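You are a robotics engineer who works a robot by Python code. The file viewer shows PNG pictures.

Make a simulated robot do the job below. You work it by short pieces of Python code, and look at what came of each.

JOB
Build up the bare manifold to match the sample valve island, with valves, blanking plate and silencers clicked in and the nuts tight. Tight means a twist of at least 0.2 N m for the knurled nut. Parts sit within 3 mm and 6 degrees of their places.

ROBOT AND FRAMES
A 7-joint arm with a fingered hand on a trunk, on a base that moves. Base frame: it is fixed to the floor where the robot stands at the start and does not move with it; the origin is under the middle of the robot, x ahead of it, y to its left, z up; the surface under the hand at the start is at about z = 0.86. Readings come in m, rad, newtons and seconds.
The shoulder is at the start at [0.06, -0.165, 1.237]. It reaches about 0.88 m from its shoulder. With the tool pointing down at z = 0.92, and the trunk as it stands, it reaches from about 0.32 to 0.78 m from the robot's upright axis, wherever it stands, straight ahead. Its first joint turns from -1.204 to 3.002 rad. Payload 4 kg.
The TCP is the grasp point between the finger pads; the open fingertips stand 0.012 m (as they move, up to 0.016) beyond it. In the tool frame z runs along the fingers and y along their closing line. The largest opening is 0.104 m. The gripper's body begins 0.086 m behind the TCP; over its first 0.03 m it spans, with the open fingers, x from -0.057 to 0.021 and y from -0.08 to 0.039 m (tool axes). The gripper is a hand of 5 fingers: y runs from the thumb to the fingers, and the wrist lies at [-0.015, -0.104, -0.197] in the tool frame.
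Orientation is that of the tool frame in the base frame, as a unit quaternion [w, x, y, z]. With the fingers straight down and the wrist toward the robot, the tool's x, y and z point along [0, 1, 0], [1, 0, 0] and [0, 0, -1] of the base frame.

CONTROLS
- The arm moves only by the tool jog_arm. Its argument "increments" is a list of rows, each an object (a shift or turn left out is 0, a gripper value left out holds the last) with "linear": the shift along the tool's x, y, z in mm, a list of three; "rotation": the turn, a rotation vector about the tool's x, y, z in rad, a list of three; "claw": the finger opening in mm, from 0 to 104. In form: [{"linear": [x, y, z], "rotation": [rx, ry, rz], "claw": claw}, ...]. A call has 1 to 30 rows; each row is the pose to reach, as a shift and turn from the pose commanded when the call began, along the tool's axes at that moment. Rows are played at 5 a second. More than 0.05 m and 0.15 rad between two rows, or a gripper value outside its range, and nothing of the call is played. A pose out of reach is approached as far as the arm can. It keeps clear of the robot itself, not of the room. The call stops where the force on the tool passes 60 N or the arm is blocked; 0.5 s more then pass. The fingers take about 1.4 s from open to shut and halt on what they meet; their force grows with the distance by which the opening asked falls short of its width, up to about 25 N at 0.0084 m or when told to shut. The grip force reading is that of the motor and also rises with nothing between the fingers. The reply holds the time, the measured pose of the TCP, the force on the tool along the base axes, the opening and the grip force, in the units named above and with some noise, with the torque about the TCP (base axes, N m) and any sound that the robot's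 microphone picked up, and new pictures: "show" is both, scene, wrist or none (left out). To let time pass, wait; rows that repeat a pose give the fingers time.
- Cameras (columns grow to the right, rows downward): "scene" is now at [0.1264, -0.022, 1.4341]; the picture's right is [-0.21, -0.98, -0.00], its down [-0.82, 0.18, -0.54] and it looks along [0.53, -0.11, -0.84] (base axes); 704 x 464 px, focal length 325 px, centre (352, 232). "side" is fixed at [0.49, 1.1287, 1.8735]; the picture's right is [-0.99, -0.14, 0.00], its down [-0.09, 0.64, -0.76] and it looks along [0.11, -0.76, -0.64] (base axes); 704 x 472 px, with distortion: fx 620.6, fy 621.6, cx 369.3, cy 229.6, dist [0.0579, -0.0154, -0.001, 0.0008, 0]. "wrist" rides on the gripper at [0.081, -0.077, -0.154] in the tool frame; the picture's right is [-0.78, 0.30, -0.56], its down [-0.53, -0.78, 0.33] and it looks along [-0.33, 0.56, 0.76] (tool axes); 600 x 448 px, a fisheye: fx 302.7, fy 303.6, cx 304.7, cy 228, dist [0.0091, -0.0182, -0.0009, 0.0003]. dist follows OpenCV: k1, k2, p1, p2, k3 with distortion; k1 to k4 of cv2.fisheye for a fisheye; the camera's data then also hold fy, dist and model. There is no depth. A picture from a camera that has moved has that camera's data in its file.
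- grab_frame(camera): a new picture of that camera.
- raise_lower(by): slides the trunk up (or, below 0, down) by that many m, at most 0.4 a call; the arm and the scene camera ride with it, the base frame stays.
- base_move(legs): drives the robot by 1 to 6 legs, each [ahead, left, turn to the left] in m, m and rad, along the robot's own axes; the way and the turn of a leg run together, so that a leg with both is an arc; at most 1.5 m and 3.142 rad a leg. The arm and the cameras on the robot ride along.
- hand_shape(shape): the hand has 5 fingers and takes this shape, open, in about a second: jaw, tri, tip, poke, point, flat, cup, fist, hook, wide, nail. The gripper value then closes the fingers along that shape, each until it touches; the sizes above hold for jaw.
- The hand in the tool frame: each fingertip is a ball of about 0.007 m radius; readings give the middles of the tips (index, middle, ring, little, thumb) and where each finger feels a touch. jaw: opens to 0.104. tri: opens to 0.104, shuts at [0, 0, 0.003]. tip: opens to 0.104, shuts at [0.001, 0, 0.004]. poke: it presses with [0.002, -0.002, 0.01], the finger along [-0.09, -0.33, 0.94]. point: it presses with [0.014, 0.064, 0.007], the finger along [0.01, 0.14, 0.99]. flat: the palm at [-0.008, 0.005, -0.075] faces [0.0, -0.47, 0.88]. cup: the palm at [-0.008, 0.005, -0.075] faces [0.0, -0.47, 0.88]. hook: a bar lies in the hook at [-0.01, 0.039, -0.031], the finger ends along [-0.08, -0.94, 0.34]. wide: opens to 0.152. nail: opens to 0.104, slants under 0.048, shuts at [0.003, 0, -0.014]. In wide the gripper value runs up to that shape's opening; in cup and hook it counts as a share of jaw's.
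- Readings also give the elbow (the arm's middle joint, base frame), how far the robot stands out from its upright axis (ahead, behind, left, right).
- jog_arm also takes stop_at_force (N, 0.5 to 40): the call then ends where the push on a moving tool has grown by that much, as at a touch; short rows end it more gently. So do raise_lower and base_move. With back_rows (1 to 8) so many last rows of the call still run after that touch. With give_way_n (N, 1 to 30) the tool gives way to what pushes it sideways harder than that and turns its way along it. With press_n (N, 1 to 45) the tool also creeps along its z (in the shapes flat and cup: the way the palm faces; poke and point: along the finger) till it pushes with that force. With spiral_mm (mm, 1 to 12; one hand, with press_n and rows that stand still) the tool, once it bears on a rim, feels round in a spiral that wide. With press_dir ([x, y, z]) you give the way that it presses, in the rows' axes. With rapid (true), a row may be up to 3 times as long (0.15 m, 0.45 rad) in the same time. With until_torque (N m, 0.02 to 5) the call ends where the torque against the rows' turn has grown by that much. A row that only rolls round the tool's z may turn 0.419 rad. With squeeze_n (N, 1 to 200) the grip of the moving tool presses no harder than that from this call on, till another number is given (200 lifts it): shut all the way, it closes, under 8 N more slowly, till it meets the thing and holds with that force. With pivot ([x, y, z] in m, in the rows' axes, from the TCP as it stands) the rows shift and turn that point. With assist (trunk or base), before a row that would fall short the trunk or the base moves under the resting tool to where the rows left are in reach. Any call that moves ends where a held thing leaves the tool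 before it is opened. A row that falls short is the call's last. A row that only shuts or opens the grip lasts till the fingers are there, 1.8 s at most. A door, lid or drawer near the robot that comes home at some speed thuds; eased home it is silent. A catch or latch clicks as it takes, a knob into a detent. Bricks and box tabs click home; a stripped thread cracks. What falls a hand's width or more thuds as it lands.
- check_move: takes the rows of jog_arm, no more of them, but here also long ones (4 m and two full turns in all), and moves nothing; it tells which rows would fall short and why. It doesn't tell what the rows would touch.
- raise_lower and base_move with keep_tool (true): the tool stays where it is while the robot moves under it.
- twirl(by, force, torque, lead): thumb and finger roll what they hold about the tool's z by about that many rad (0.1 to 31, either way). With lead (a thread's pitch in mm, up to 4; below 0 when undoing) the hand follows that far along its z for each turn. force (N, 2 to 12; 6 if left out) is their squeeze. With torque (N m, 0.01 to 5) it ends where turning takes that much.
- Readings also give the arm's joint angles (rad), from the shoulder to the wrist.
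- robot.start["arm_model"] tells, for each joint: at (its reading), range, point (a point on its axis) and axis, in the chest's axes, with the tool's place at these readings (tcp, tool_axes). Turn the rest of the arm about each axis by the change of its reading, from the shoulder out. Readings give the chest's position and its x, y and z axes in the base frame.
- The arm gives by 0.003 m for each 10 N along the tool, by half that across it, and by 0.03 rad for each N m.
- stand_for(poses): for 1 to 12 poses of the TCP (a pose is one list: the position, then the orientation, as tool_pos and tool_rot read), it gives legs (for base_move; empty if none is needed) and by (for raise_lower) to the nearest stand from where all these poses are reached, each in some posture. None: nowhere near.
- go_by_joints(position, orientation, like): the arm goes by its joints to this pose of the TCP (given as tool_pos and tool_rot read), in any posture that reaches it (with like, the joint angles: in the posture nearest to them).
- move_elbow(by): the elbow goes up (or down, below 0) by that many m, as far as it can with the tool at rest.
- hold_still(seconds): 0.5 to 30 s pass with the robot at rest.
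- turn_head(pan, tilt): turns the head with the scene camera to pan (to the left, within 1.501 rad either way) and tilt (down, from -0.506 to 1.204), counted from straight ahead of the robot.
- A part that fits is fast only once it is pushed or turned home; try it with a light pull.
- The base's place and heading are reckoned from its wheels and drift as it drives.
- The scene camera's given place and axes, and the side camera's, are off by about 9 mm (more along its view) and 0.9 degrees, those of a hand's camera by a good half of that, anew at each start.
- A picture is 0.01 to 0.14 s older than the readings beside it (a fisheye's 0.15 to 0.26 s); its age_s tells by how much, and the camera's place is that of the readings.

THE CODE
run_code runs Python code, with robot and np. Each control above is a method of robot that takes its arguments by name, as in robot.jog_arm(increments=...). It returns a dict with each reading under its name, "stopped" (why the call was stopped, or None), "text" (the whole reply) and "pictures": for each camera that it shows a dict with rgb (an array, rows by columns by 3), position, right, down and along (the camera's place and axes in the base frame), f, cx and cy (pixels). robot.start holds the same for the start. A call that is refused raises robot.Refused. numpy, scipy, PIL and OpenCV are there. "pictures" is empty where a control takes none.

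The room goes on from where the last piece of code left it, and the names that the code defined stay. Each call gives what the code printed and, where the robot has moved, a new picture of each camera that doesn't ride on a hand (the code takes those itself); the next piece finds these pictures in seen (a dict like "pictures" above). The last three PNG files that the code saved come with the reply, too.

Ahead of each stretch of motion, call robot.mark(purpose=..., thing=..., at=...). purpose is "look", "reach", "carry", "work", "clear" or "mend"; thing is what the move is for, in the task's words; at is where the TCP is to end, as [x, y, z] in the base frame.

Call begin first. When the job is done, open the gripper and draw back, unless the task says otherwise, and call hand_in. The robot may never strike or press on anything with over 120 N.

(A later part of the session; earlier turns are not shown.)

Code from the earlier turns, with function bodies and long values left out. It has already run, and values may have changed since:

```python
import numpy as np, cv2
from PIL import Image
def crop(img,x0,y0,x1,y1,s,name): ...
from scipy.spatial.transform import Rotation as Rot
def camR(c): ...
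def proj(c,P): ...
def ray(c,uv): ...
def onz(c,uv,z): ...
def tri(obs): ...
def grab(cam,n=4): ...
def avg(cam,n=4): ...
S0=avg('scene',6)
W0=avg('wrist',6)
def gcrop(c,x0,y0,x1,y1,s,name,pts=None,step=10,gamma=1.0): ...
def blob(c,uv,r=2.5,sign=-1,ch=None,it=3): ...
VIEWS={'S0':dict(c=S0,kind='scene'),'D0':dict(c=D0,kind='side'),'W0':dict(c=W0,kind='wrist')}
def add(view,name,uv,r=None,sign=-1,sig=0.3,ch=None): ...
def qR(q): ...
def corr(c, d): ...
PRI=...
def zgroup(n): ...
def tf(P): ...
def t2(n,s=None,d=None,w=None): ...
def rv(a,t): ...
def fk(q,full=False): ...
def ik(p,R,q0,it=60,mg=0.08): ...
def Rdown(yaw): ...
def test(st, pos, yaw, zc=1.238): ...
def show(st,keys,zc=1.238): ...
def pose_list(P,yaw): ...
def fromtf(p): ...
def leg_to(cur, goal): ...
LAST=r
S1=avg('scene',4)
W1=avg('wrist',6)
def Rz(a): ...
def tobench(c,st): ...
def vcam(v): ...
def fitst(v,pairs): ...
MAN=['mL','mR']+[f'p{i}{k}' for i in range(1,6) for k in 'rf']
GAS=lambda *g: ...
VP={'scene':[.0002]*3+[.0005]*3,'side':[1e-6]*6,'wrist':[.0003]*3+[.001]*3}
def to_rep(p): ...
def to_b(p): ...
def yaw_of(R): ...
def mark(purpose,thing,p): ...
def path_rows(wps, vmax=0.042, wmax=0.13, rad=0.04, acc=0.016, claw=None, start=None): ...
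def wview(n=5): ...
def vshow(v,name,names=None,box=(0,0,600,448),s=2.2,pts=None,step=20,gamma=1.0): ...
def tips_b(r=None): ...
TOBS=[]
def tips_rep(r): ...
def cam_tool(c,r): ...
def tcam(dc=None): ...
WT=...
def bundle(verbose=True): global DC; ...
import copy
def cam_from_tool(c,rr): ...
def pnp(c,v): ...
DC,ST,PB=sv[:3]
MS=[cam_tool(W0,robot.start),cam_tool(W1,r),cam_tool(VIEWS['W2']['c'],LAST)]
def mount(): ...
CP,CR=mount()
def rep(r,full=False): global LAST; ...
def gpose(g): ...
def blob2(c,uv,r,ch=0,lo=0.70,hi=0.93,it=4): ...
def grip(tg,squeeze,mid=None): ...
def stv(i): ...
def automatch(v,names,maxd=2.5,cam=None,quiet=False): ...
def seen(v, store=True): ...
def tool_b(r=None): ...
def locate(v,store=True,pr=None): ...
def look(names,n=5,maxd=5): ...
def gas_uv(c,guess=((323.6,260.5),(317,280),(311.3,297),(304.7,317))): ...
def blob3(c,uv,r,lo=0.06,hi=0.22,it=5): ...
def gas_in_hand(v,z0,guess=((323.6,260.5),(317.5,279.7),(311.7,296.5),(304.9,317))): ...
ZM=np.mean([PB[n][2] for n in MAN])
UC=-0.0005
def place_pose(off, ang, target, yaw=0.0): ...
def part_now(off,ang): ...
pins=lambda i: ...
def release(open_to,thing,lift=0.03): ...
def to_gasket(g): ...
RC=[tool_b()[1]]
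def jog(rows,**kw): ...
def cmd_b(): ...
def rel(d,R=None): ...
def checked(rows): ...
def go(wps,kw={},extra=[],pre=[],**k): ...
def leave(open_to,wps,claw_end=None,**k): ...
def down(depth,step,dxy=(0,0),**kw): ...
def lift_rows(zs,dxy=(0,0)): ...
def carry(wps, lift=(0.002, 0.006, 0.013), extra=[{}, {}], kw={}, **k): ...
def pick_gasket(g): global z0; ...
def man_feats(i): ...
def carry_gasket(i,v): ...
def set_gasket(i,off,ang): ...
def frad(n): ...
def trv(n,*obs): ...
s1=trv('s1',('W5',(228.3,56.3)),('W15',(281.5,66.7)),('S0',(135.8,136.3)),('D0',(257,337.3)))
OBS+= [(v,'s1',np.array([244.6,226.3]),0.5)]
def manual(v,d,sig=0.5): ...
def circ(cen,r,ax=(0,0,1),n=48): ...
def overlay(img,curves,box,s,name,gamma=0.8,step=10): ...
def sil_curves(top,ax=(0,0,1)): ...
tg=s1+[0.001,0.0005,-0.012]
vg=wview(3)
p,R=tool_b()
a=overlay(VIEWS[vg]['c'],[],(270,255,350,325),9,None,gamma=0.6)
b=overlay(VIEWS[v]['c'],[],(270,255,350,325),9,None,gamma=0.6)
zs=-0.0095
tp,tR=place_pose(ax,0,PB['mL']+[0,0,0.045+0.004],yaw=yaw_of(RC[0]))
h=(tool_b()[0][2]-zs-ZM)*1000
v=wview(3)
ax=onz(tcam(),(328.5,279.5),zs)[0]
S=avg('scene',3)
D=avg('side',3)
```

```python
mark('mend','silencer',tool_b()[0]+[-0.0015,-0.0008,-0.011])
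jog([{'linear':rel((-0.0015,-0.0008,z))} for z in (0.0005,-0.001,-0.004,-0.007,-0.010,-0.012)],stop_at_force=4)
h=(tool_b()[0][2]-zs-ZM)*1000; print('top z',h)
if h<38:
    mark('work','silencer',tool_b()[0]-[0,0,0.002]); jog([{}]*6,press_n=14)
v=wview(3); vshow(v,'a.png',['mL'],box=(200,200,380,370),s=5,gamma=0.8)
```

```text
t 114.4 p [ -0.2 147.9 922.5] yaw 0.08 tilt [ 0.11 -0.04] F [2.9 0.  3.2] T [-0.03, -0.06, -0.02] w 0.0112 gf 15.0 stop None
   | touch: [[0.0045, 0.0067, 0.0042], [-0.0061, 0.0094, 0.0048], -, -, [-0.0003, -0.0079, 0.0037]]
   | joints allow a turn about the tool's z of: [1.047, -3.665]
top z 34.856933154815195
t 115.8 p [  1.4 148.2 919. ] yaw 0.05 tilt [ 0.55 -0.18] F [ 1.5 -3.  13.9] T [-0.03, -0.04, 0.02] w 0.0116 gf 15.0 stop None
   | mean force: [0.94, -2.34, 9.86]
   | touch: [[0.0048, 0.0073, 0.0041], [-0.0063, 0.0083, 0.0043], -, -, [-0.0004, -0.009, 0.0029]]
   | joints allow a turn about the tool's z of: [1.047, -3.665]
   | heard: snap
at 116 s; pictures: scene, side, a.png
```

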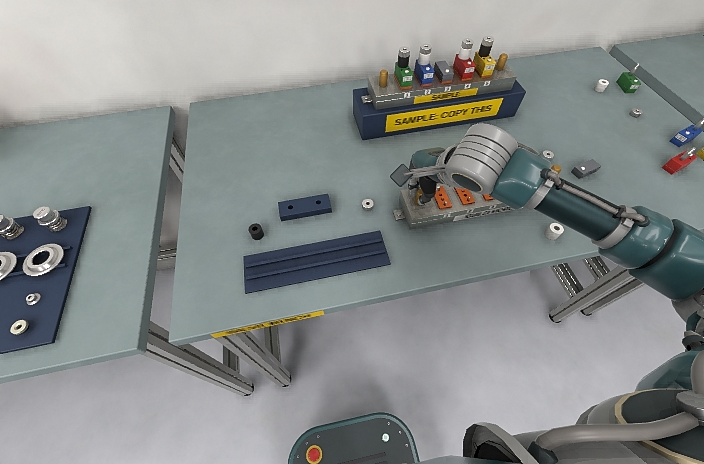

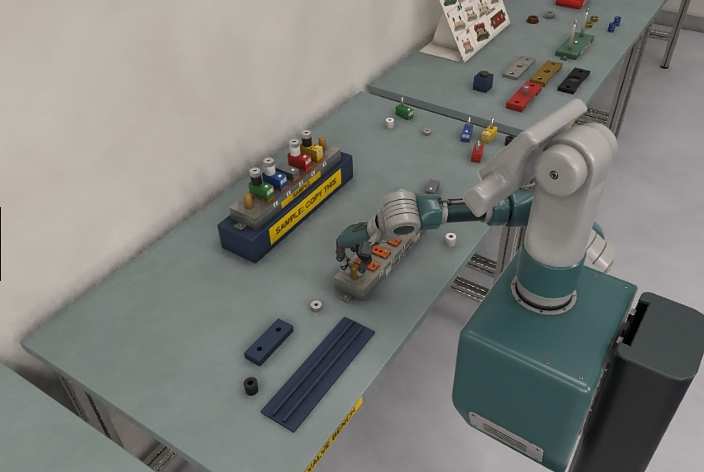

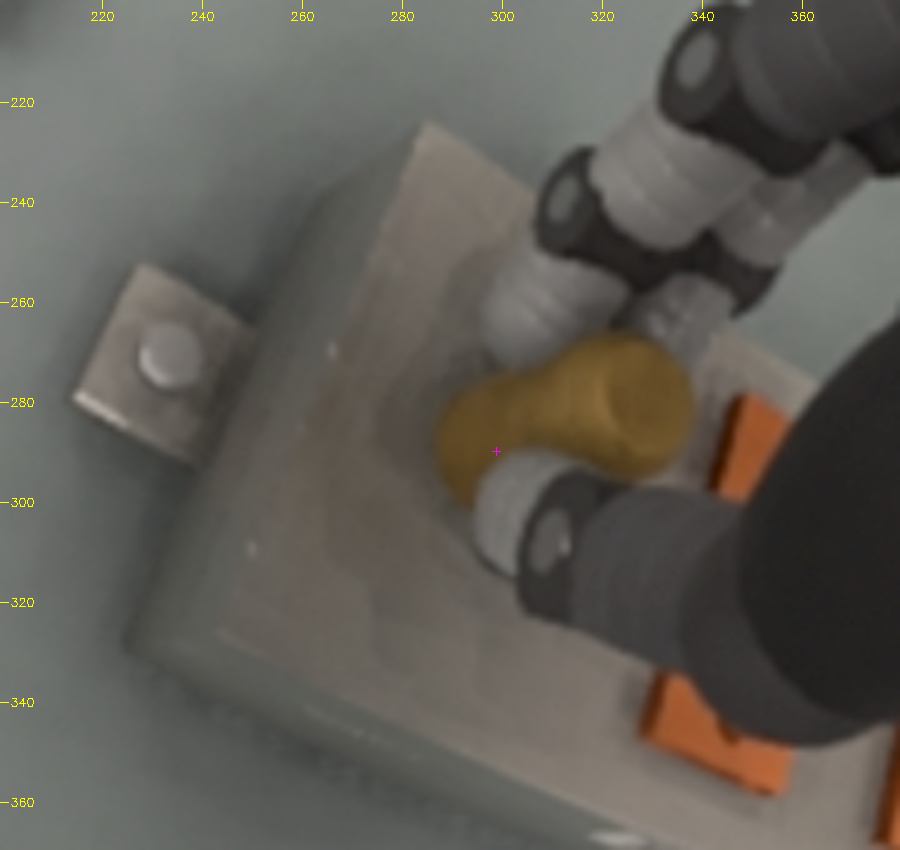

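```python
jog([{'linear':[0,0,-z]} for z in (4,8,10.5,11.5,11.5)])
a=gcrop(S0,398,192,442,224,14,None,gamma=0.8); b=gcrop(S1,565,153,609,185,14,None,gamma=0.8)
c_=gcrop(W0,54,152,104,198,12,None,gamma=0.7); d=gcrop(W1,285,277,335,323,12,None,gamma=0.7)
Image.fromarray(np.hstack([a,b])).save('a.png'); Image.fromarray(np.hstack([c_,d])).save('b.png')
```

```text
t 117.1 p [  0.9 147.2 920.2] yaw 0.08 tilt [-0.1  -0.18] F [ 4.3 -0.9 -4.7] T [-0.05, -0.06, -0.01] w 0.0116 gf 15.0 stop None
   | touch: [[0.0047, 0.0079, 0.0038], [-0.006, 0.01, 0.0039], -, -, [-0.0001, -0.009, 0.0018]]
   | joints allow a turn about the tool's z of: [2.094, -3.665]
at 117 s; pictures: scene, side, a.png, b.png
```

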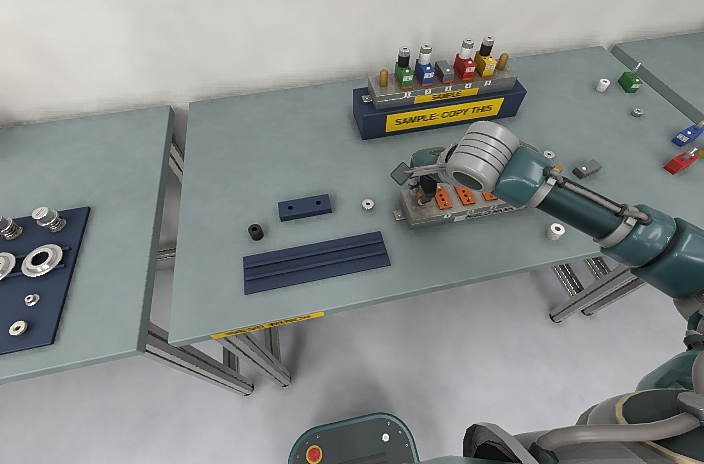

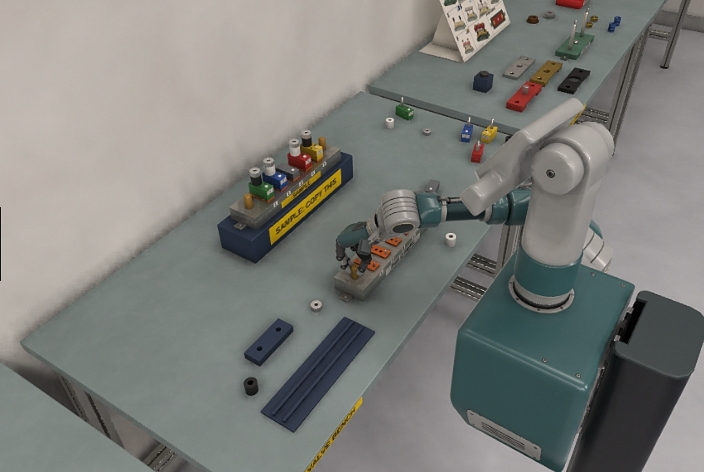

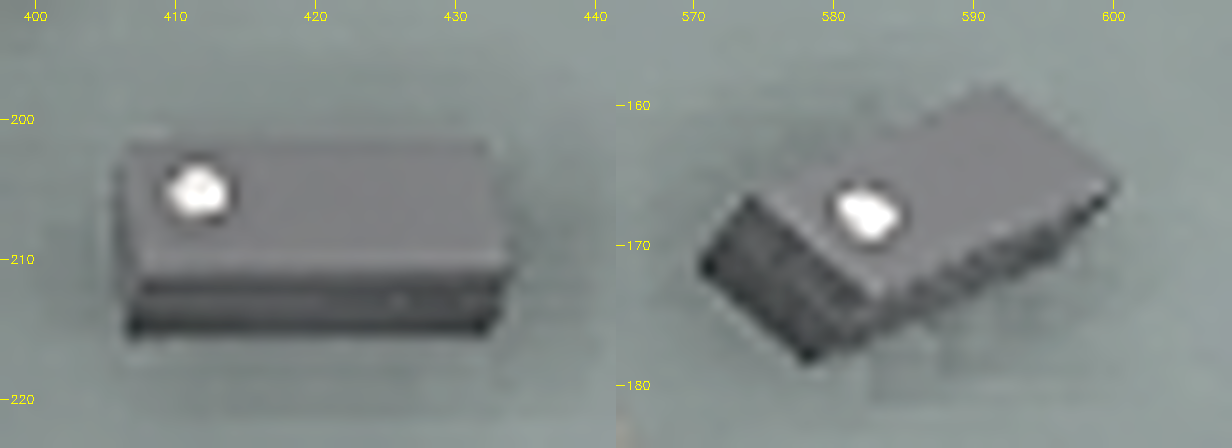

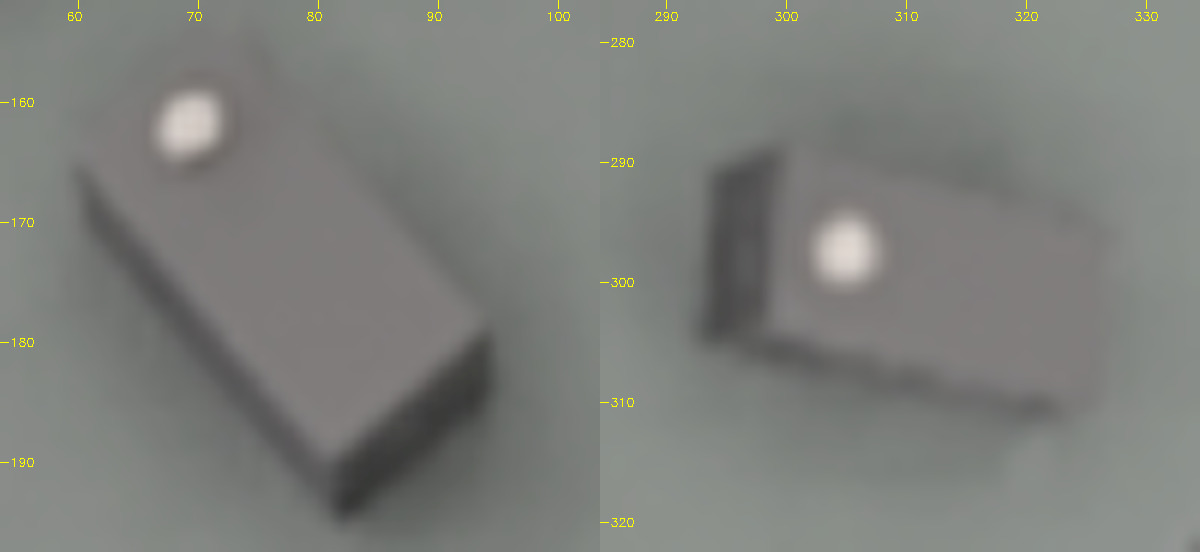

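```python
A=trv('FL',('S0',(406.3,201.7)),('S1',(574,165.8)),('W1',(299.5,288.5)))
B=trv('FR',('S0',(407.3,211)),('S1',(582.8,174)),('W0',(59.7,164)),('W1',(298.7,303.8)))
C=trv('RL',('S0',(432.3,201.7)),('S1',(591.5,158.5)),('W0',(94.3,178.5)),('W1',(327.3,295.3)))
Dd=trv('RR',('S0',(434.3,211)),('S1',(600.5,165.5)),('W0',(81,190)),('W1',(325.5,310.3)))
trv('FRb',('S0',(406.5,215.7)),('S1',(578,178.7)),('W1',(292.7,305)))
trv('RRb',('S0',(432.5,215.5)),('W0',(82,195)))
PLc=(A+B+C+Dd)/4; d=(C+Dd-A-B)/2; PLa=np.arctan2(d[1],d[0]); print(PLc,np.degrees(PLa),np.linalg.norm(d),np.linalg.norm(A+C-B-Dd)/2,PB['dP'],Rz(-PLa)@(PB['dP']-PLc))
ZT=0.862
p,R=cmd_b(); tg=np.r_[PLc[:2],PLc[2]+0.020]
rows=path_rows([(p+[0,0,0.06],0,0.025),(np.r_[tg[:2],0.975],PLa,0.04),(tg,PLa)],start=cmd_b(),acc=0.012); print(len(rows),robot.check_move(increments=rows)['text'])
rows=path_rows([(p+[0,0,0.06],0,0.025),(np.r_[tg[:2],0.975],PLa,0.04),(tg-[0,0,0.025],PLa)],start=cmd_b(),acc=0.012); print(len(rows),robot.check_move(increments=rows)['text'])
```

```text
FL [  33.  -240.6  878.7] [array([-0. , -0.3]), array([0. , 0.4]), array([ 0.2, -0.1])]
FR [   8.1 -246.6  878.7] [array([0.2, 0. ]), array([ 0. , -0.4]), array([-0.1,  0.1]), array([-0.5,  0.1])]
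RL [  45.9 -294.4  878.4] [array([-0. , -0.5]), array([0.2, 0.1]), array([0.2, 0.2]), array([-0.4,  0.3])]
RR [  21.1 -300.3  878.4] [array([-0.4, -0.2]), array([0.1, 0.2]), array([0.2, 0.1]), array([0.3, 0. ])]
FRb [   9.1 -246.9  860.8] [array([ 0.1, -0. ]), array([0.1, 0. ]), array([-0.2, -0.1])]
RRb [  21.  -300.3  862.4] [array([-0.1, -0.2]), array([-0.1,  0.3])]
[ 0.027  -0.2705  0.8785] -76.4577036536898 0.05530985379972504 0.025579670199260836 [ 0.0223 -0.2529  0.882 ] [-0.0182 -0.0005  0.0034]
17 every row is in reach
fingertips at the last pose, as now bent (base frame): [[0.516, -0.236, 0.899], [0.5, -0.235, 0.899], [0.487, -0.213, 0.968], [0.475, -0.21, 0.973], [0.514, -0.211, 0.901]]
17 every row is in reach
fingertips at the last pose, as now bent (base frame): [[0.516, -0.236, 0.874], [0.5, -0.235, 0.874], [0.487, -0.214, 0.943], [0.476, -0.21, 0.948], [0.514, -0.211, 0.876]]
at 117 s; pictures: scene, side
```

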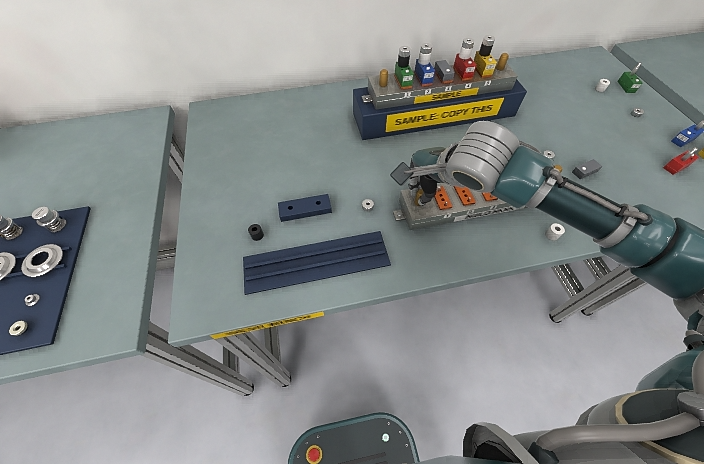

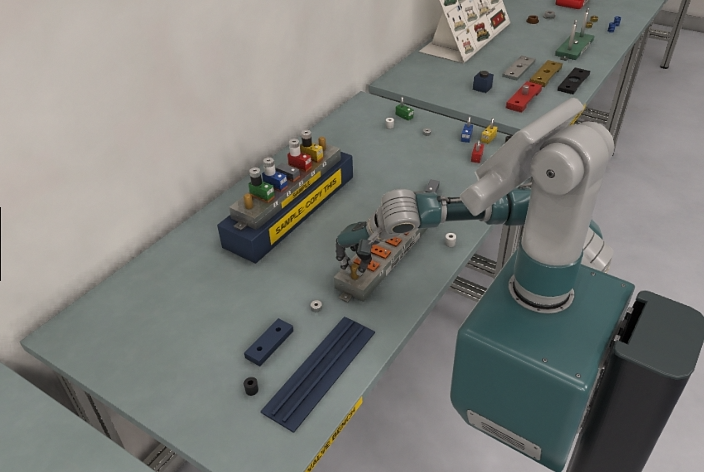

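```python
def box_edges(cen,yaw,L,W,H,R=None):
    # cen: middle of the top face; returns the edges as polylines
    Rm=Rz(yaw) if R is None else R
    cs=np.array([[sx*L/2,sy*W/2,z] for z in(0,-H) for sx,sy in((-1,1),(1,1),(1,-1),(-1,-1))])@Rm.T+cen
    E=[(0,1),(1,2),(2,3),(3,0),(4,5),(5,6),(6,7),(7,4),(0,4),(1,5),(2,6),(3,7)]
    return [np.linspace(cs[a],cs[b],8) for a,b in E]
p,R=tool_b(); tg=np.r_[PLc[:2],PLc[2]+0.020]+Rz(PLa)@[0.003,0,0]
mark('reach','blanking plate',tg-[0,0,0.023])
leave(38,[(p+[0,0,0.06],0,0.025),(np.r_[tg[:2],0.975],PLa,0.04),(tg,PLa)],claw_end=72,acc=0.012)
v=wview(4); c=vcam(v)
overlay(c,[proj(c,e) for e in box_edges(PLc,PLa,0.056,0.026,0.017)],(230,210,370,360),7,'a.png',gamma=0.7)
vshow(v,'b.png',['dP','nB','mR','nC'],s=2)
```

```text
t 123.4 p [  26.9 -273.2  901.5] yaw -76.33 tilt [ 0.17 -0.12] F [ 0.7  0.2 -0.5] T [-0.06, 0.0, 0.0] w 0.0692 gf 0.2 stop None
   | mean force: [-0.04, 0.01, 0.0]
   | joints allow a turn about the tool's z of: [0.698, -1.396]
at 123 s; pictures: scene, side, a.png, b.png
```

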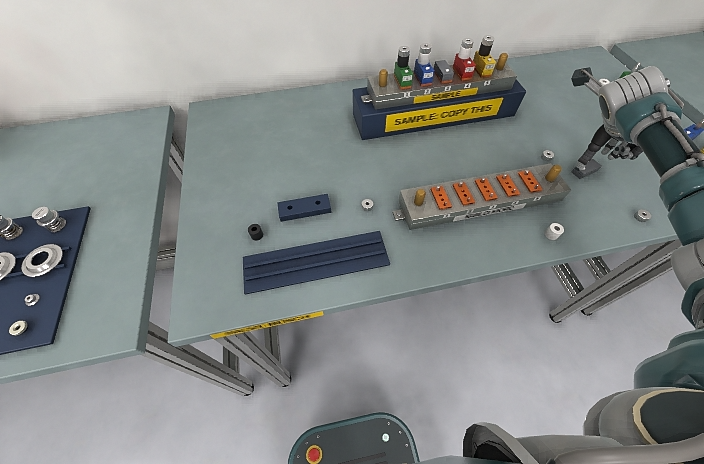

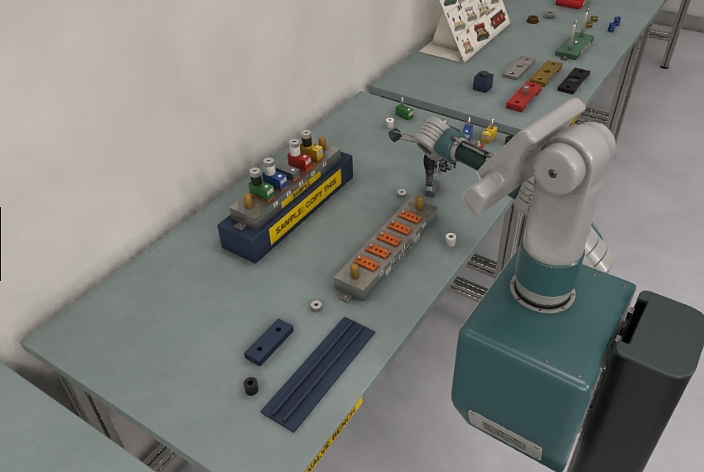

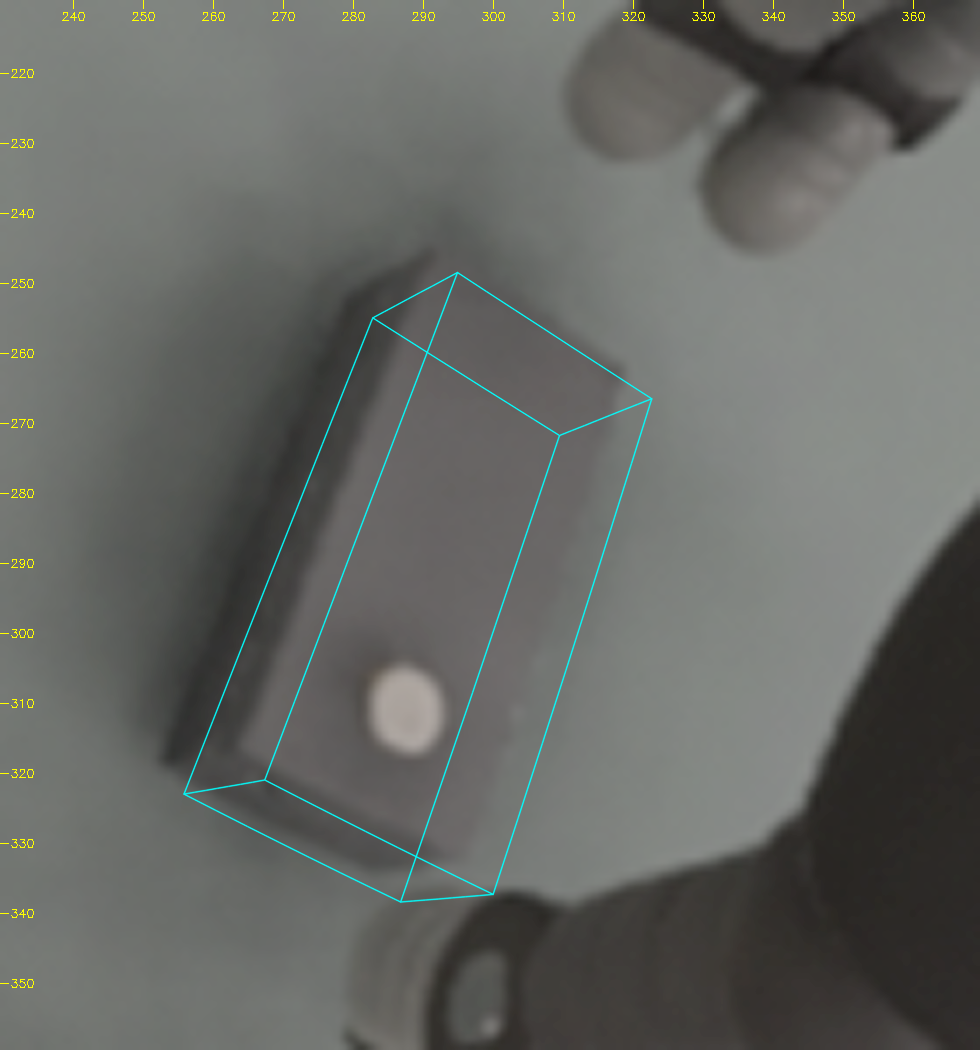

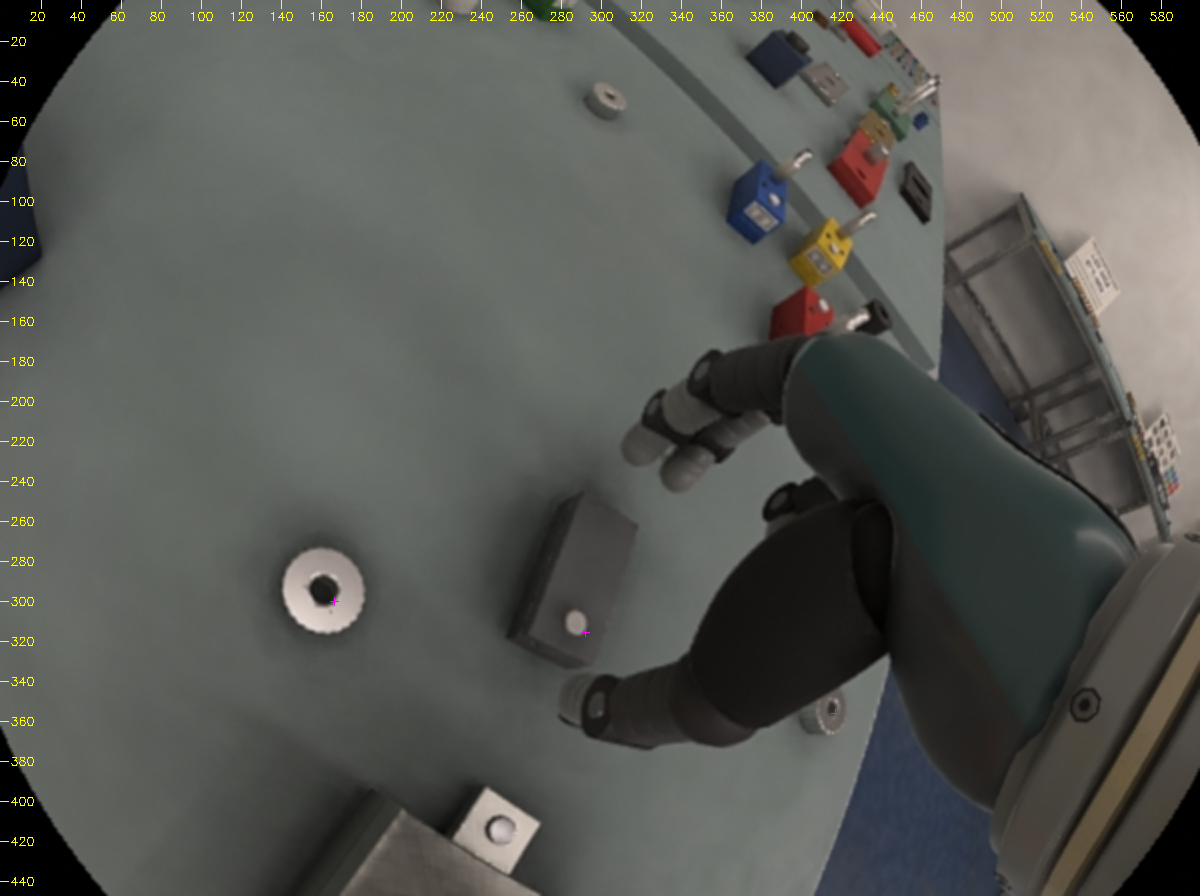

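```python
c=VIEWS[v]['c']
add(v,'nB',(161.3,294.5),9,-1,0.5); add(v,'dP',(287.5,311),8,1,0.4,1); add(v,'nC',(415.5,354),4,-1,0.8); add(v,'nD',(304,47.5),2.5,-1,0.6)
add(v,'dB',(386.8,99.3),3.5,1,0.6,0); add(v,'dR',(411,151.5),3.5,1,0.6,1)
# keep only views taken at rest or with many points
STALE=['W3','W14','W32','W39']
OBS[:]=[o for o in OBS if o[0] not in STALE and not (o[1] in GAS(5))]
import time
def bundle(verbose=True,vsig=None):
    global DC
    names=sorted({o[1] for o in OBS}); kinds=['scene','side','wrist']; vs=[v for v in VIEWS if any(o[0]==v for o in OBS)]; sts=sorted({VIEWS[v]['st'] for v in vs})
    i_s=18; i_v=i_s+3*len(sts); i_p=i_v+6*len(vs)
    P0=np.array([PB[n] for n in names])
    x=np.r_[np.concatenate([DC[k] for k in kinds]),np.concatenate([ST[k] for k in sts]),np.concatenate([VIEWS[v]['d'] for v in vs]),P0.ravel()]
    blocks=[]
    def addb(idx,f,robust=True): blocks.append((np.array(idx),f,robust))
    for j,v_ in enumerate(vs):
        V=VIEWS[v_]; ob=[o for o in OBS if o[0]==v_]; ii=[names.index(o[1]) for o in ob]; uv=np.array([o[2] for o in ob]); sg=np.array([o[3] for o in ob])[:,None]
        k=kinds.index(V['kind']); si=i_s+3*sts.index(V['st'])
        idx=list(range(6*k,6*k+6))+list(range(si,si+3))+list(range(i_v+6*j,i_v+6*j+6))+[i_p+3*i+m for i in ii for m in range(3)]
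        addb(idx,lambda y,V=V,uv=uv,sg=sg:((proj(tobench(corr(V['c'],y[:6]+y[9:15]),y[6:9]),y[15:].reshape(-1,3))-uv)/sg).ravel())
        addb(range(i_v+6*j,i_v+6*j+6),lambda y,V=V:y/np.array(VP[V['kind']]),False)
    for k,kk in enumerate(kinds): addb(range(6*k,6*k+6),lambda y,kk=kk:y/np.array(PRI[kk])/1.5,False)
    for g in ['man','gas','nut','coil','dot']:
        i=[i_p+3*j+2 for j,n in enumerate(names) if zgroup(n)==g and n not in('cRL',)]
        if len(i)>1: addb(i,lambda y:(y-y.mean())/0.0002,False)
    iL,iR=names.index('mL'),names.index('mR')
    addb([i_p+3*iL,i_p+3*iR,i_p+3*iL+1,i_p+3*iR+1],lambda y:np.array([y[0],y[1],y[2]+y[3]])/1e-5,False)
    for j,n in enumerate(names):
        if n[0]=='q':
            i=int(n[1]); a,b=names.index(f'p{i}r'),names.index(f'p{i}f'); du=0.0206+0.0001 if n[2]=='r' else -0.0203+0.0001
            addb([i_p+3*m+t for m in(j,a,b) for t in range(3)],lambda y,du=du:(y[:3]-(y[3:6]+y[6:9])/2-[du,0,0.0134])/0.0002,False)
        elif sum(o[1]==n for o in OBS)<3 or n in('s1','s2'): addb(range(i_p+3*j,i_p+3*j+3),lambda y,j=j:(y-P0[j])/0.002,False)
    for c,kind,sc,stt,p,uv,sg in TOBS:
        k=kinds.index(kind); a=i_s+3*sts.index(sc); b=i_s+3*sts.index(stt)
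        addb(list(range(6*k,6*k+6))+list(range(a,a+3))+list(range(b,b+3)),lambda y,c=c,p=p,uv=uv,sg=sg:(proj(tobench(corr(c,y[:6]),y[6:9]),Rz(-y[11])@(p-np.r_[y[9:11],0]))[0]-uv)/sg/1.5)
    wp=np.array([w[0] for w in WT]);wu=np.array([w[1] for w in WT]);ws=np.array([w[2] for w in WT])[:,None]
    addb(range(12,18),lambda y:((proj(tcam(y),wp)-wu)/ws/2).ravel())
    for it in range(5):
        H=np.zeros((len(x),len(x)));g=np.zeros(len(x));cost=0
        for idx,f,rb in blocks:
            y=x[idx];r0=f(y);J=np.empty((len(r0),len(y)))
            for m in range(len(y)): y2=y.copy();y2[m]+=1e-6;J[:,m]=(f(y2)-r0)/1e-6
            w=1/np.sqrt(1+r0**2/4) if rb else np.ones(len(r0))
            np.add.at(H,(idx[:,None],idx[None,:]),(J.T*w)@J); np.add.at(g,idx,J.T@(w*r0)); cost+=(w*r0**2).sum()
        dx=np.linalg.solve(H,-g); x=x+dx
        if np.abs(dx).max()<2e-5: break
    sd=np.sqrt(np.diag(np.linalg.inv(H)))
    DC={k:x[6*i:6*i+6] for i,k in enumerate(kinds)}
    for j,k in enumerate(sts): ST[k]=x[i_s+3*j:i_s+3*j+3]
    for j,v_ in enumerate(vs): VIEWS[v_]['d']=x[i_v+6*j:i_v+6*j+6]
    for j,n in enumerate(names): PB[n]=x[i_p+3*j:i_p+3*j+3]
    if verbose:
        print('cost',cost,'DC',DC,'\nsd wrist',sd[12:18]); print('ST',{k:ST[k] for k in sts},'sd',sd[i_v-3:i_v]); print('mL',PB['mL'],sd[i_p+3*iL:i_p+3*iL+3],'cam',tcam()['position'])
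        for v_ in vs:
            ob=[o for o in OBS if o[0]==v_]; e=proj(vcam(v_),np.array([PB[o[1]] for o in ob]))-np.array([o[2] for o in ob]); print(v_,len(e),'rms %.2f max %.2f'%(np.sqrt((e**2).mean()),np.abs(e).max()),np.round(VIEWS[v_]['d']*1000,1))
        print('tips px',np.round(proj(tcam(),wp)-wu,1).tolist())
print(tcam()['position'],len(MS),mount()[0],Rot.from_matrix(mount()[1]@CR.T).as_rotvec())
SAVE=(copy.deepcopy(DC),copy.deepcopy(ST),copy.deepcopy(PB),CP.copy(),CR.copy())
CP,CR=mount()
t0=time.time(); bundle(); print(time.time()-t0)
```

```text
[ 0.0864 -0.0801 -0.1474] 38 [ 0.0808 -0.077  -0.1543] [0.0007 0.0003 0.0018]
cost 136.88586667040073 DC {'scene': array([-0.0004,  0.0015,  0.0073,  0.0034, -0.0111, -0.0031]), 'side': array([ 0.0031,  0.0004, -0.0095, -0.003 , -0.004 ,  0.0067]), 'wrist': array([-0.0089,  0.002 ,  0.0036,  0.0032,  0.0072,  0.0022])} 
sd wrist [0.0004 0.0005 0.0008 0.0018 0.0015 0.001 ]
ST {0: array([ 0.6018,  0.0177, -0.4315]), 1: array([ 0.6026,  0.0294, -0.4379])} sd [0.0004 0.0006 0.0012]
mL [-0.      0.1476  0.8957] [0.     0.0002 0.0007] cam [ 0.0854 -0.0791 -0.146 ]
S0 43 rms 0.08 max 0.23 [-0.  -0.   0.   0.1 -0.3  0.1]
D0 38 rms 0.09 max 0.26 [-0. -0.  0.  0. -0.  0.]
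W0 17 rms 0.07 max 0.20 [ 0.1  0.6  0.2 -0.7  0.4 -1.2]
S1 35 rms 0.10 max 0.28 [ 0.   0.  -0.  -0.1  0.2 -0.1]
W1 17 rms 0.11 max 0.34 [ 0.6  0.   0.5 -0.5  1.2  1.6]
W2 17 rms 0.06 max 0.21 [-0.4 -0.2  0.1 -0.  -0.1  0.5]
W4 16 rms 0.07 max 0.27 [-0.   0.9  0.1 -0.9  0.1  0.4]
W5 16 rms 0.05 max 0.14 [ 0.7 -0.4  1.2  0.   1.5  0.3]
W9 16 rms 0.05 max 0.10 [-0.8  0.  -1.   0.4 -1.4 -0.2]
W10 16 rms 0.05 max 0.13 [-0.7  0.  -1.1  0.4 -1.4  0.1]
W11 16 rms 0.04 max 0.12 [ 0.3 -0.5  1.3  0.5  1.  -0.5]
W12 9 rms 0.06 max 0.15 [-0.1 -0.4 -0.7  0.9 -0.8 -0.4]
W13 9 rms 0.07 max 0.21 [-0.2 -0.5 -1.2  0.9 -1.3  0.3]
W15 16 rms 0.06 max 0.17 [ 0.5 -0.1  0.2  0.   0.7 -0.2]
W16 12 rms 0.04 max 0.07 [-0.5  0.2 -0.1  0.1 -0.4 -0.5]
W17 7 rms 0.04 max 0.07 [ 0.2 -0.1  0.1  0.1  0.1  0.1]
W19 12 rms 0.07 max 0.14 [-0.8  0.2 -0.6 -0.4 -0.7  0.3]
W20 8 rms 0.04 max 0.07 [-0.3 -0.8 -0.1  0.7 -0.2 -0.1]
W21 5 rms 0.04 max 0.07 [ 0.3 -0.6  0.4  0.5  0.4  0.2]
W23 8 rms 0.09 max 0.22 [ 0.5 -1.4  0.4  1.2  0.6  0.1]
W24 4 rms 0.08 max 0.15 [-0.1  1.4  0.1 -1.1 -0.2 -0.3]
W25 3 rms 0.15 max 0.29 [-0.3 -0.7  0.3  0.9 -0.2 -0.4]
W27 4 rms 0.17 max 0.33 [ 0.8  1.  -0.6 -0.9  0.8 -0.1]
W29 1 rms 0.03 max 0.03 [ 0.3 -0.4  0.1  0.4  0.3  0.1]
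W31 2 rms 0.17 max 0.33 [ 0.3 -1.   0.1  0.8  0.3  0.2]
W33 6 rms 0.23 max 0.45 [-0.9  0.8  0.3 -0.9 -0.7 -0.3]
W36 2 rms 0.19 max 0.29 [-0.1  1.4 -0.2 -1.3 -0.1 -0.1]
W38 3 rms 0.36 max 0.71 [ 0.8 -0.3 -0.   0.3  0.8 -0.5]
W41 6 rms 0.17 max 0.47 [ 0.5  0.6  0.3 -1.1  0.5  0.5]
tips px [[-0.3, -1.3], [0.3, 0.3], [-1.1, -0.1], [-0.6, 0.4], [-0.6, -0.6], [0.1, 1.5], [-1.1, 1.9]]
1.8553037643432617
at 123 s; pictures: none, as the robot has not moved
```

```python
def refresh():
    global ZM,UC,ZT
    ZM=np.mean([PB[n][2] for n in MAN]); UC=np.mean([PB[n][0] for n in MAN[2:]])+0.0001; ZT=ZM-0.0352
    for i in range(1,6): PB[f'q{i}r']=np.array(pins(i)[0]); PB[f'q{i}f']=np.array(pins(i)[1])
refresh(); print(ZM,UC,ZT,[round(stv(i),4) for i in range(1,6)])
PB['cRL']=trv('corner RL',('W29',(226.6,189.6)),('W38',(272.8,233.5)),('D0',(333.6,276.6)),('S0',(225.5,162.6)))
PB['bL']=trv('bolt L',('W29',(174,239.3)),('W38',(225.6,276.8)),('D0',(345.3,296.4)))
A=trv('FL',('S0',(406.3,201.7)),('S1',(574,165.8)),('W1',(299.5,288.5)),(v,(263.5,316.5)))
C=trv('RL',('S0',(432.3,201.7)),('S1',(591.5,158.5)),('W0',(94.3,178.5)),('W1',(327.3,295.3)),(v,(291.5,245)))
Dd=trv('RR',('S0',(434.3,211)),('S1',(600.5,165.5)),('W0',(81,190)),('W1',(325.5,310.3)),(v,(319.3,262.5)))
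B=trv('FR',('S0',(407.3,211)),('S1',(582.8,174)),('W0',(59.7,164)),('W1',(298.7,303.8)),(v,(295.5,333)))
PLc=(A+B+C+Dd)/4; d=(C+Dd-A-B)/2; PLa=np.arctan2(d[1],d[0]); print(PLc,np.degrees(PLa),np.linalg.norm(d),np.linalg.norm(A+C-B-Dd)/2,PB['dP'],Rz(-PLa)@(PB['dP']-PLc))
locate(v); c=vcam(v)
overlay(c,[proj(c,e) for e in box_edges(PLc,PLa,0.0556,0.0256,0.0168)],(230,210,370,360),7,'a.png',gamma=0.7)
```

```text
0.8959955894894115 -0.0006759266907966602 0.8607955894894115 [np.float64(0.0999), np.float64(0.05), np.float64(0.0001), np.float64(-0.0499), np.float64(-0.0997)]
corner RL [ 39.1 174.5 896.3] [array([-0.5,  0.6]), array([-0.4,  0.4]), array([-0. , -0.1]), array([ 0.1, -0.3])]
bolt L [  0.9 186.4 864.7] [array([0.5, 0.7]), array([-1. ,  0.1]), array([-0.2, -0.2])]
FL [  32.8 -240.7  877.8] [array([-0.1, -0.3]), array([0.1, 0.4]), array([ 0.1, -0.1]), array([ 0. , -0.3])]
RL [  45.7 -294.7  877.6] [array([-0. , -0.5]), array([0.2, 0. ]), array([0. , 0.2]), array([-0.5,  0.4]), array([-0.3, -0.5])]
RR [  20.9 -300.7  877.6] [array([-0.3, -0.2]), array([0.2, 0.2]), array([0.1, 0.1]), array([0.3, 0.1]), array([-0.5, -0. ])]
FR [   8.  -246.9  877.6] [array([0.1, 0.1]), array([-0. , -0.4]), array([-0.1,  0.1]), array([-0.6,  0.1]), array([ 0.2, -0.5])]
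[ 0.0269 -0.2708  0.8777] -76.5550890270809 0.055447946391729196 0.025525217422348034 [ 0.0223 -0.2532  0.8809] [-0.0181 -0.0004  0.0032]
W41 seen [  24.7 -270.8  901.4] yaw -76.39 tilt [ 0.14 -0.15] n 6 rms 0.15 d [ 0.5  0.6  0.4 -1.1  0.4  0.8]
at 123 s; pictures: a.png
```

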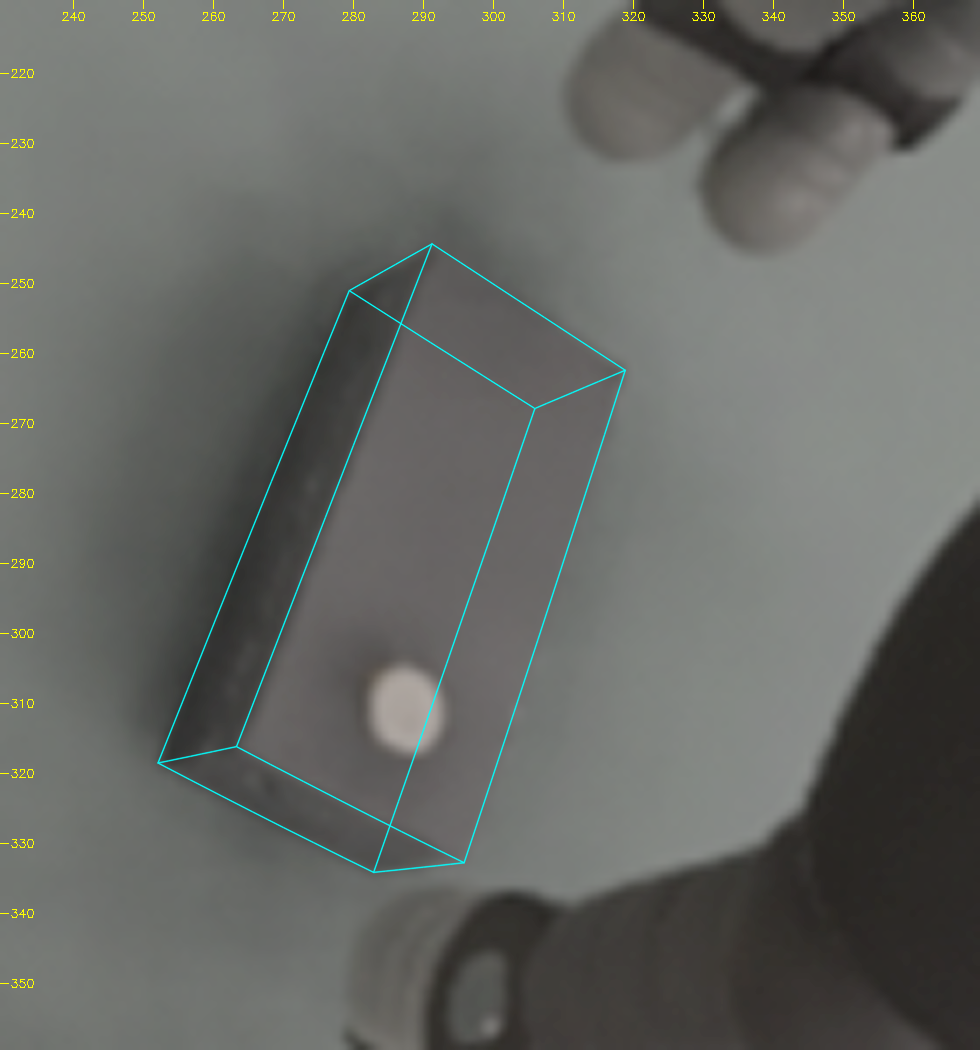

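```python
tg=PLc+Rz(PLa)@[0.002,0.0003,-0.003]
go([(tg+[0,0,0.016],PLa,0.005),(tg,PLa)],vmax=0.009,acc=0.006,extra=[{'claw':63},{'claw':0}],kw=dict(squeeze_n=14)); print(LAST['fingertips'])
v=look(['nB'],4); p,R=tool_b(); zP=((PLc-p)@R); print(zP)
c=vcam(v); overlay(c,[proj(c,e) for e in box_edges(PLc,PLa,0.0556,0.0256,0.0168)],(250,200,380,360),7,'a.png',gamma=0.7)
```

```text
t 126.2 p [  28.2 -273.4  876.6] yaw -76.41 tilt [0.22 0.03] F [-0.8  0.1 -0.1] T [-0.04, -0.05, 0.0] w 0.0506 gf 13.8 stop None
   | mean force: [-0.07, 0.04, 0.24]
   | touch: [[0.0092, 0.0241, 0.0046], [-0.0094, 0.026, 0.0042], -, -, [0.0, -0.0303, 0.0036]]
   | joints allow a turn about the tool's z of: [0.524, -1.396]
[[0.0097, 0.0308, 0.0043], [-0.0093, 0.0305, 0.0046], [-0.0252, -0.0075, -0.0572], [-0.0355, -0.0081, -0.0627], [0.0002, -0.0356, 0.0023]]
W42 seen [  27.2 -272.2  875.5] yaw -76.41 tilt [0.2  0.03] n 1 rms 0.04 d [ 0.7  1.2  0.1 -0.2  0.2 -0.2]
[ 0.     -0.0015 -0.0021]
at 126 s; pictures: scene, side, a.png
```

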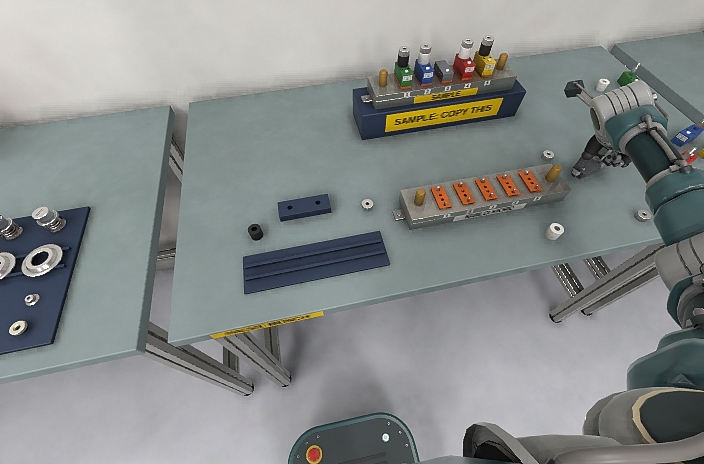

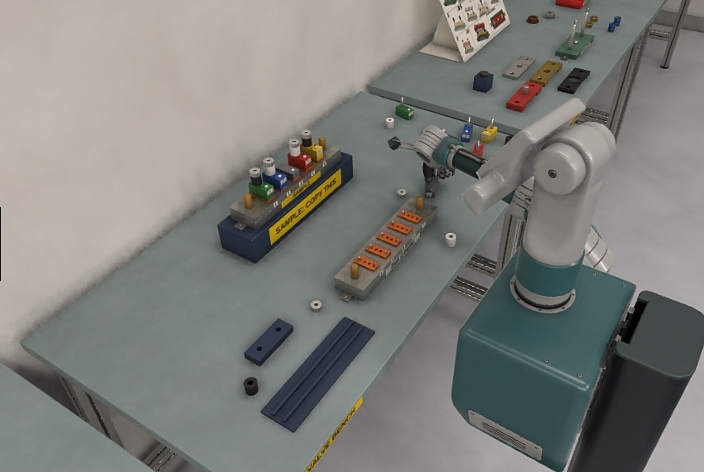

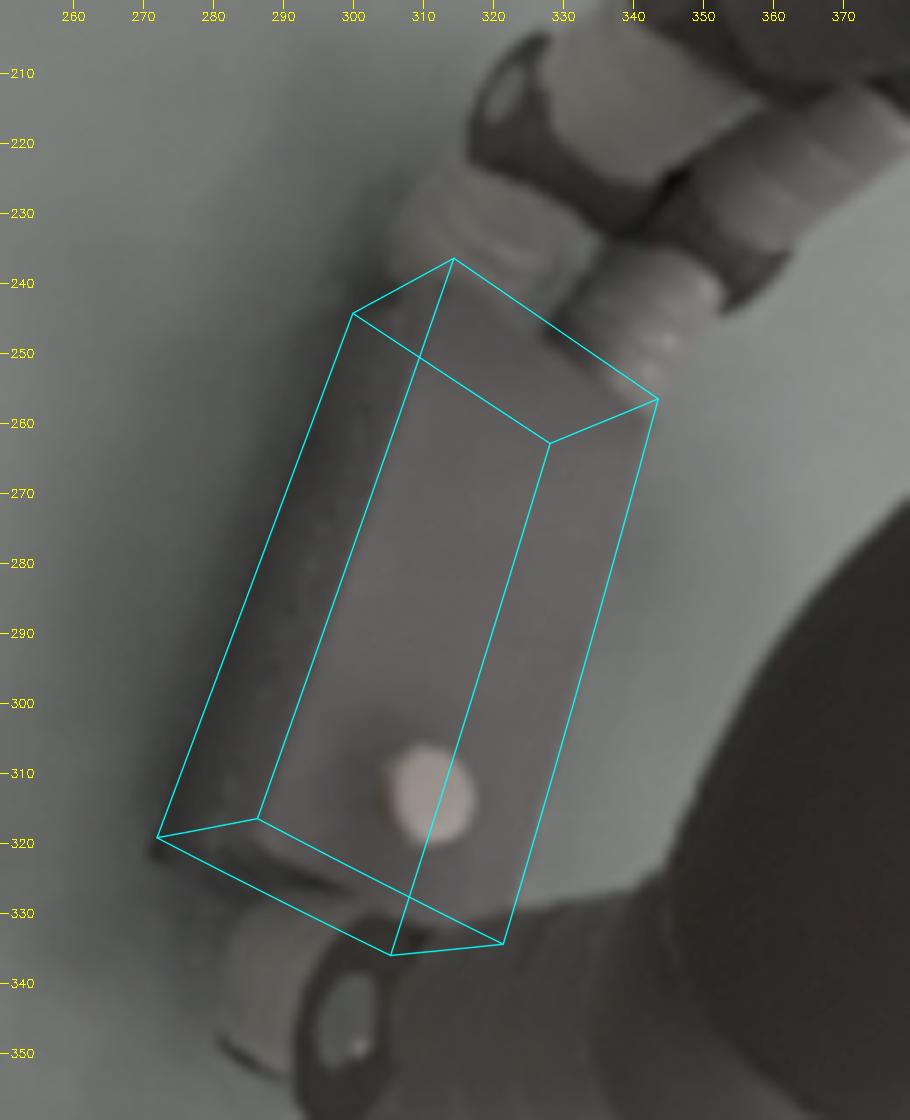

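```python
off=np.array([0.0,-0.0033,-0.0021])
tp,tR=place_pose(off,0,(UC,stv(3),ZM+0.0135+0.009+0.0168)); p,R=tool_b()
mark('carry','blanking plate',tp-[0,0,0.017])
carry([(np.r_[p[:2],0.975],PLa+0.15,0.04),(np.r_[tp[:2],0.975],tR,0.03),(tp,tR)],acc=0.012); print(LAST['fingertips'])
v=wview(5); vshow(v,'a.png',['q1r','q1f','q2r','q2f','q3r','q3f','q4r'],box=(120,150,380,370),s=5,gamma=0.7)
```

```text
t 130.4 p [  2.9   0.6 933.9] yaw -0.10 tilt [ 0.24 -0.16] F [ 0.1 -0.  -1.3] T [-0.02, 0.04, 0.01] w 0.0492 gf 14.5 stop None
   | mean force: [-0.01, -0.07, -0.9]
   | touch: [[0.0094, 0.0249, 0.0035], [-0.0094, 0.0251, 0.0039], -, -, [0.0008, -0.0301, 0.0031]]
   | joints allow a turn about the tool's z of: [2.618, -3.142]
[[0.0084, 0.0303, 0.0045], [-0.0091, 0.0296, 0.0043], [-0.0247, -0.0045, -0.0648], [-0.0371, -0.0055, -0.0712], [0.0014, -0.0356, 0.0032]]
at 130 s; pictures: scene, side, a.png
```

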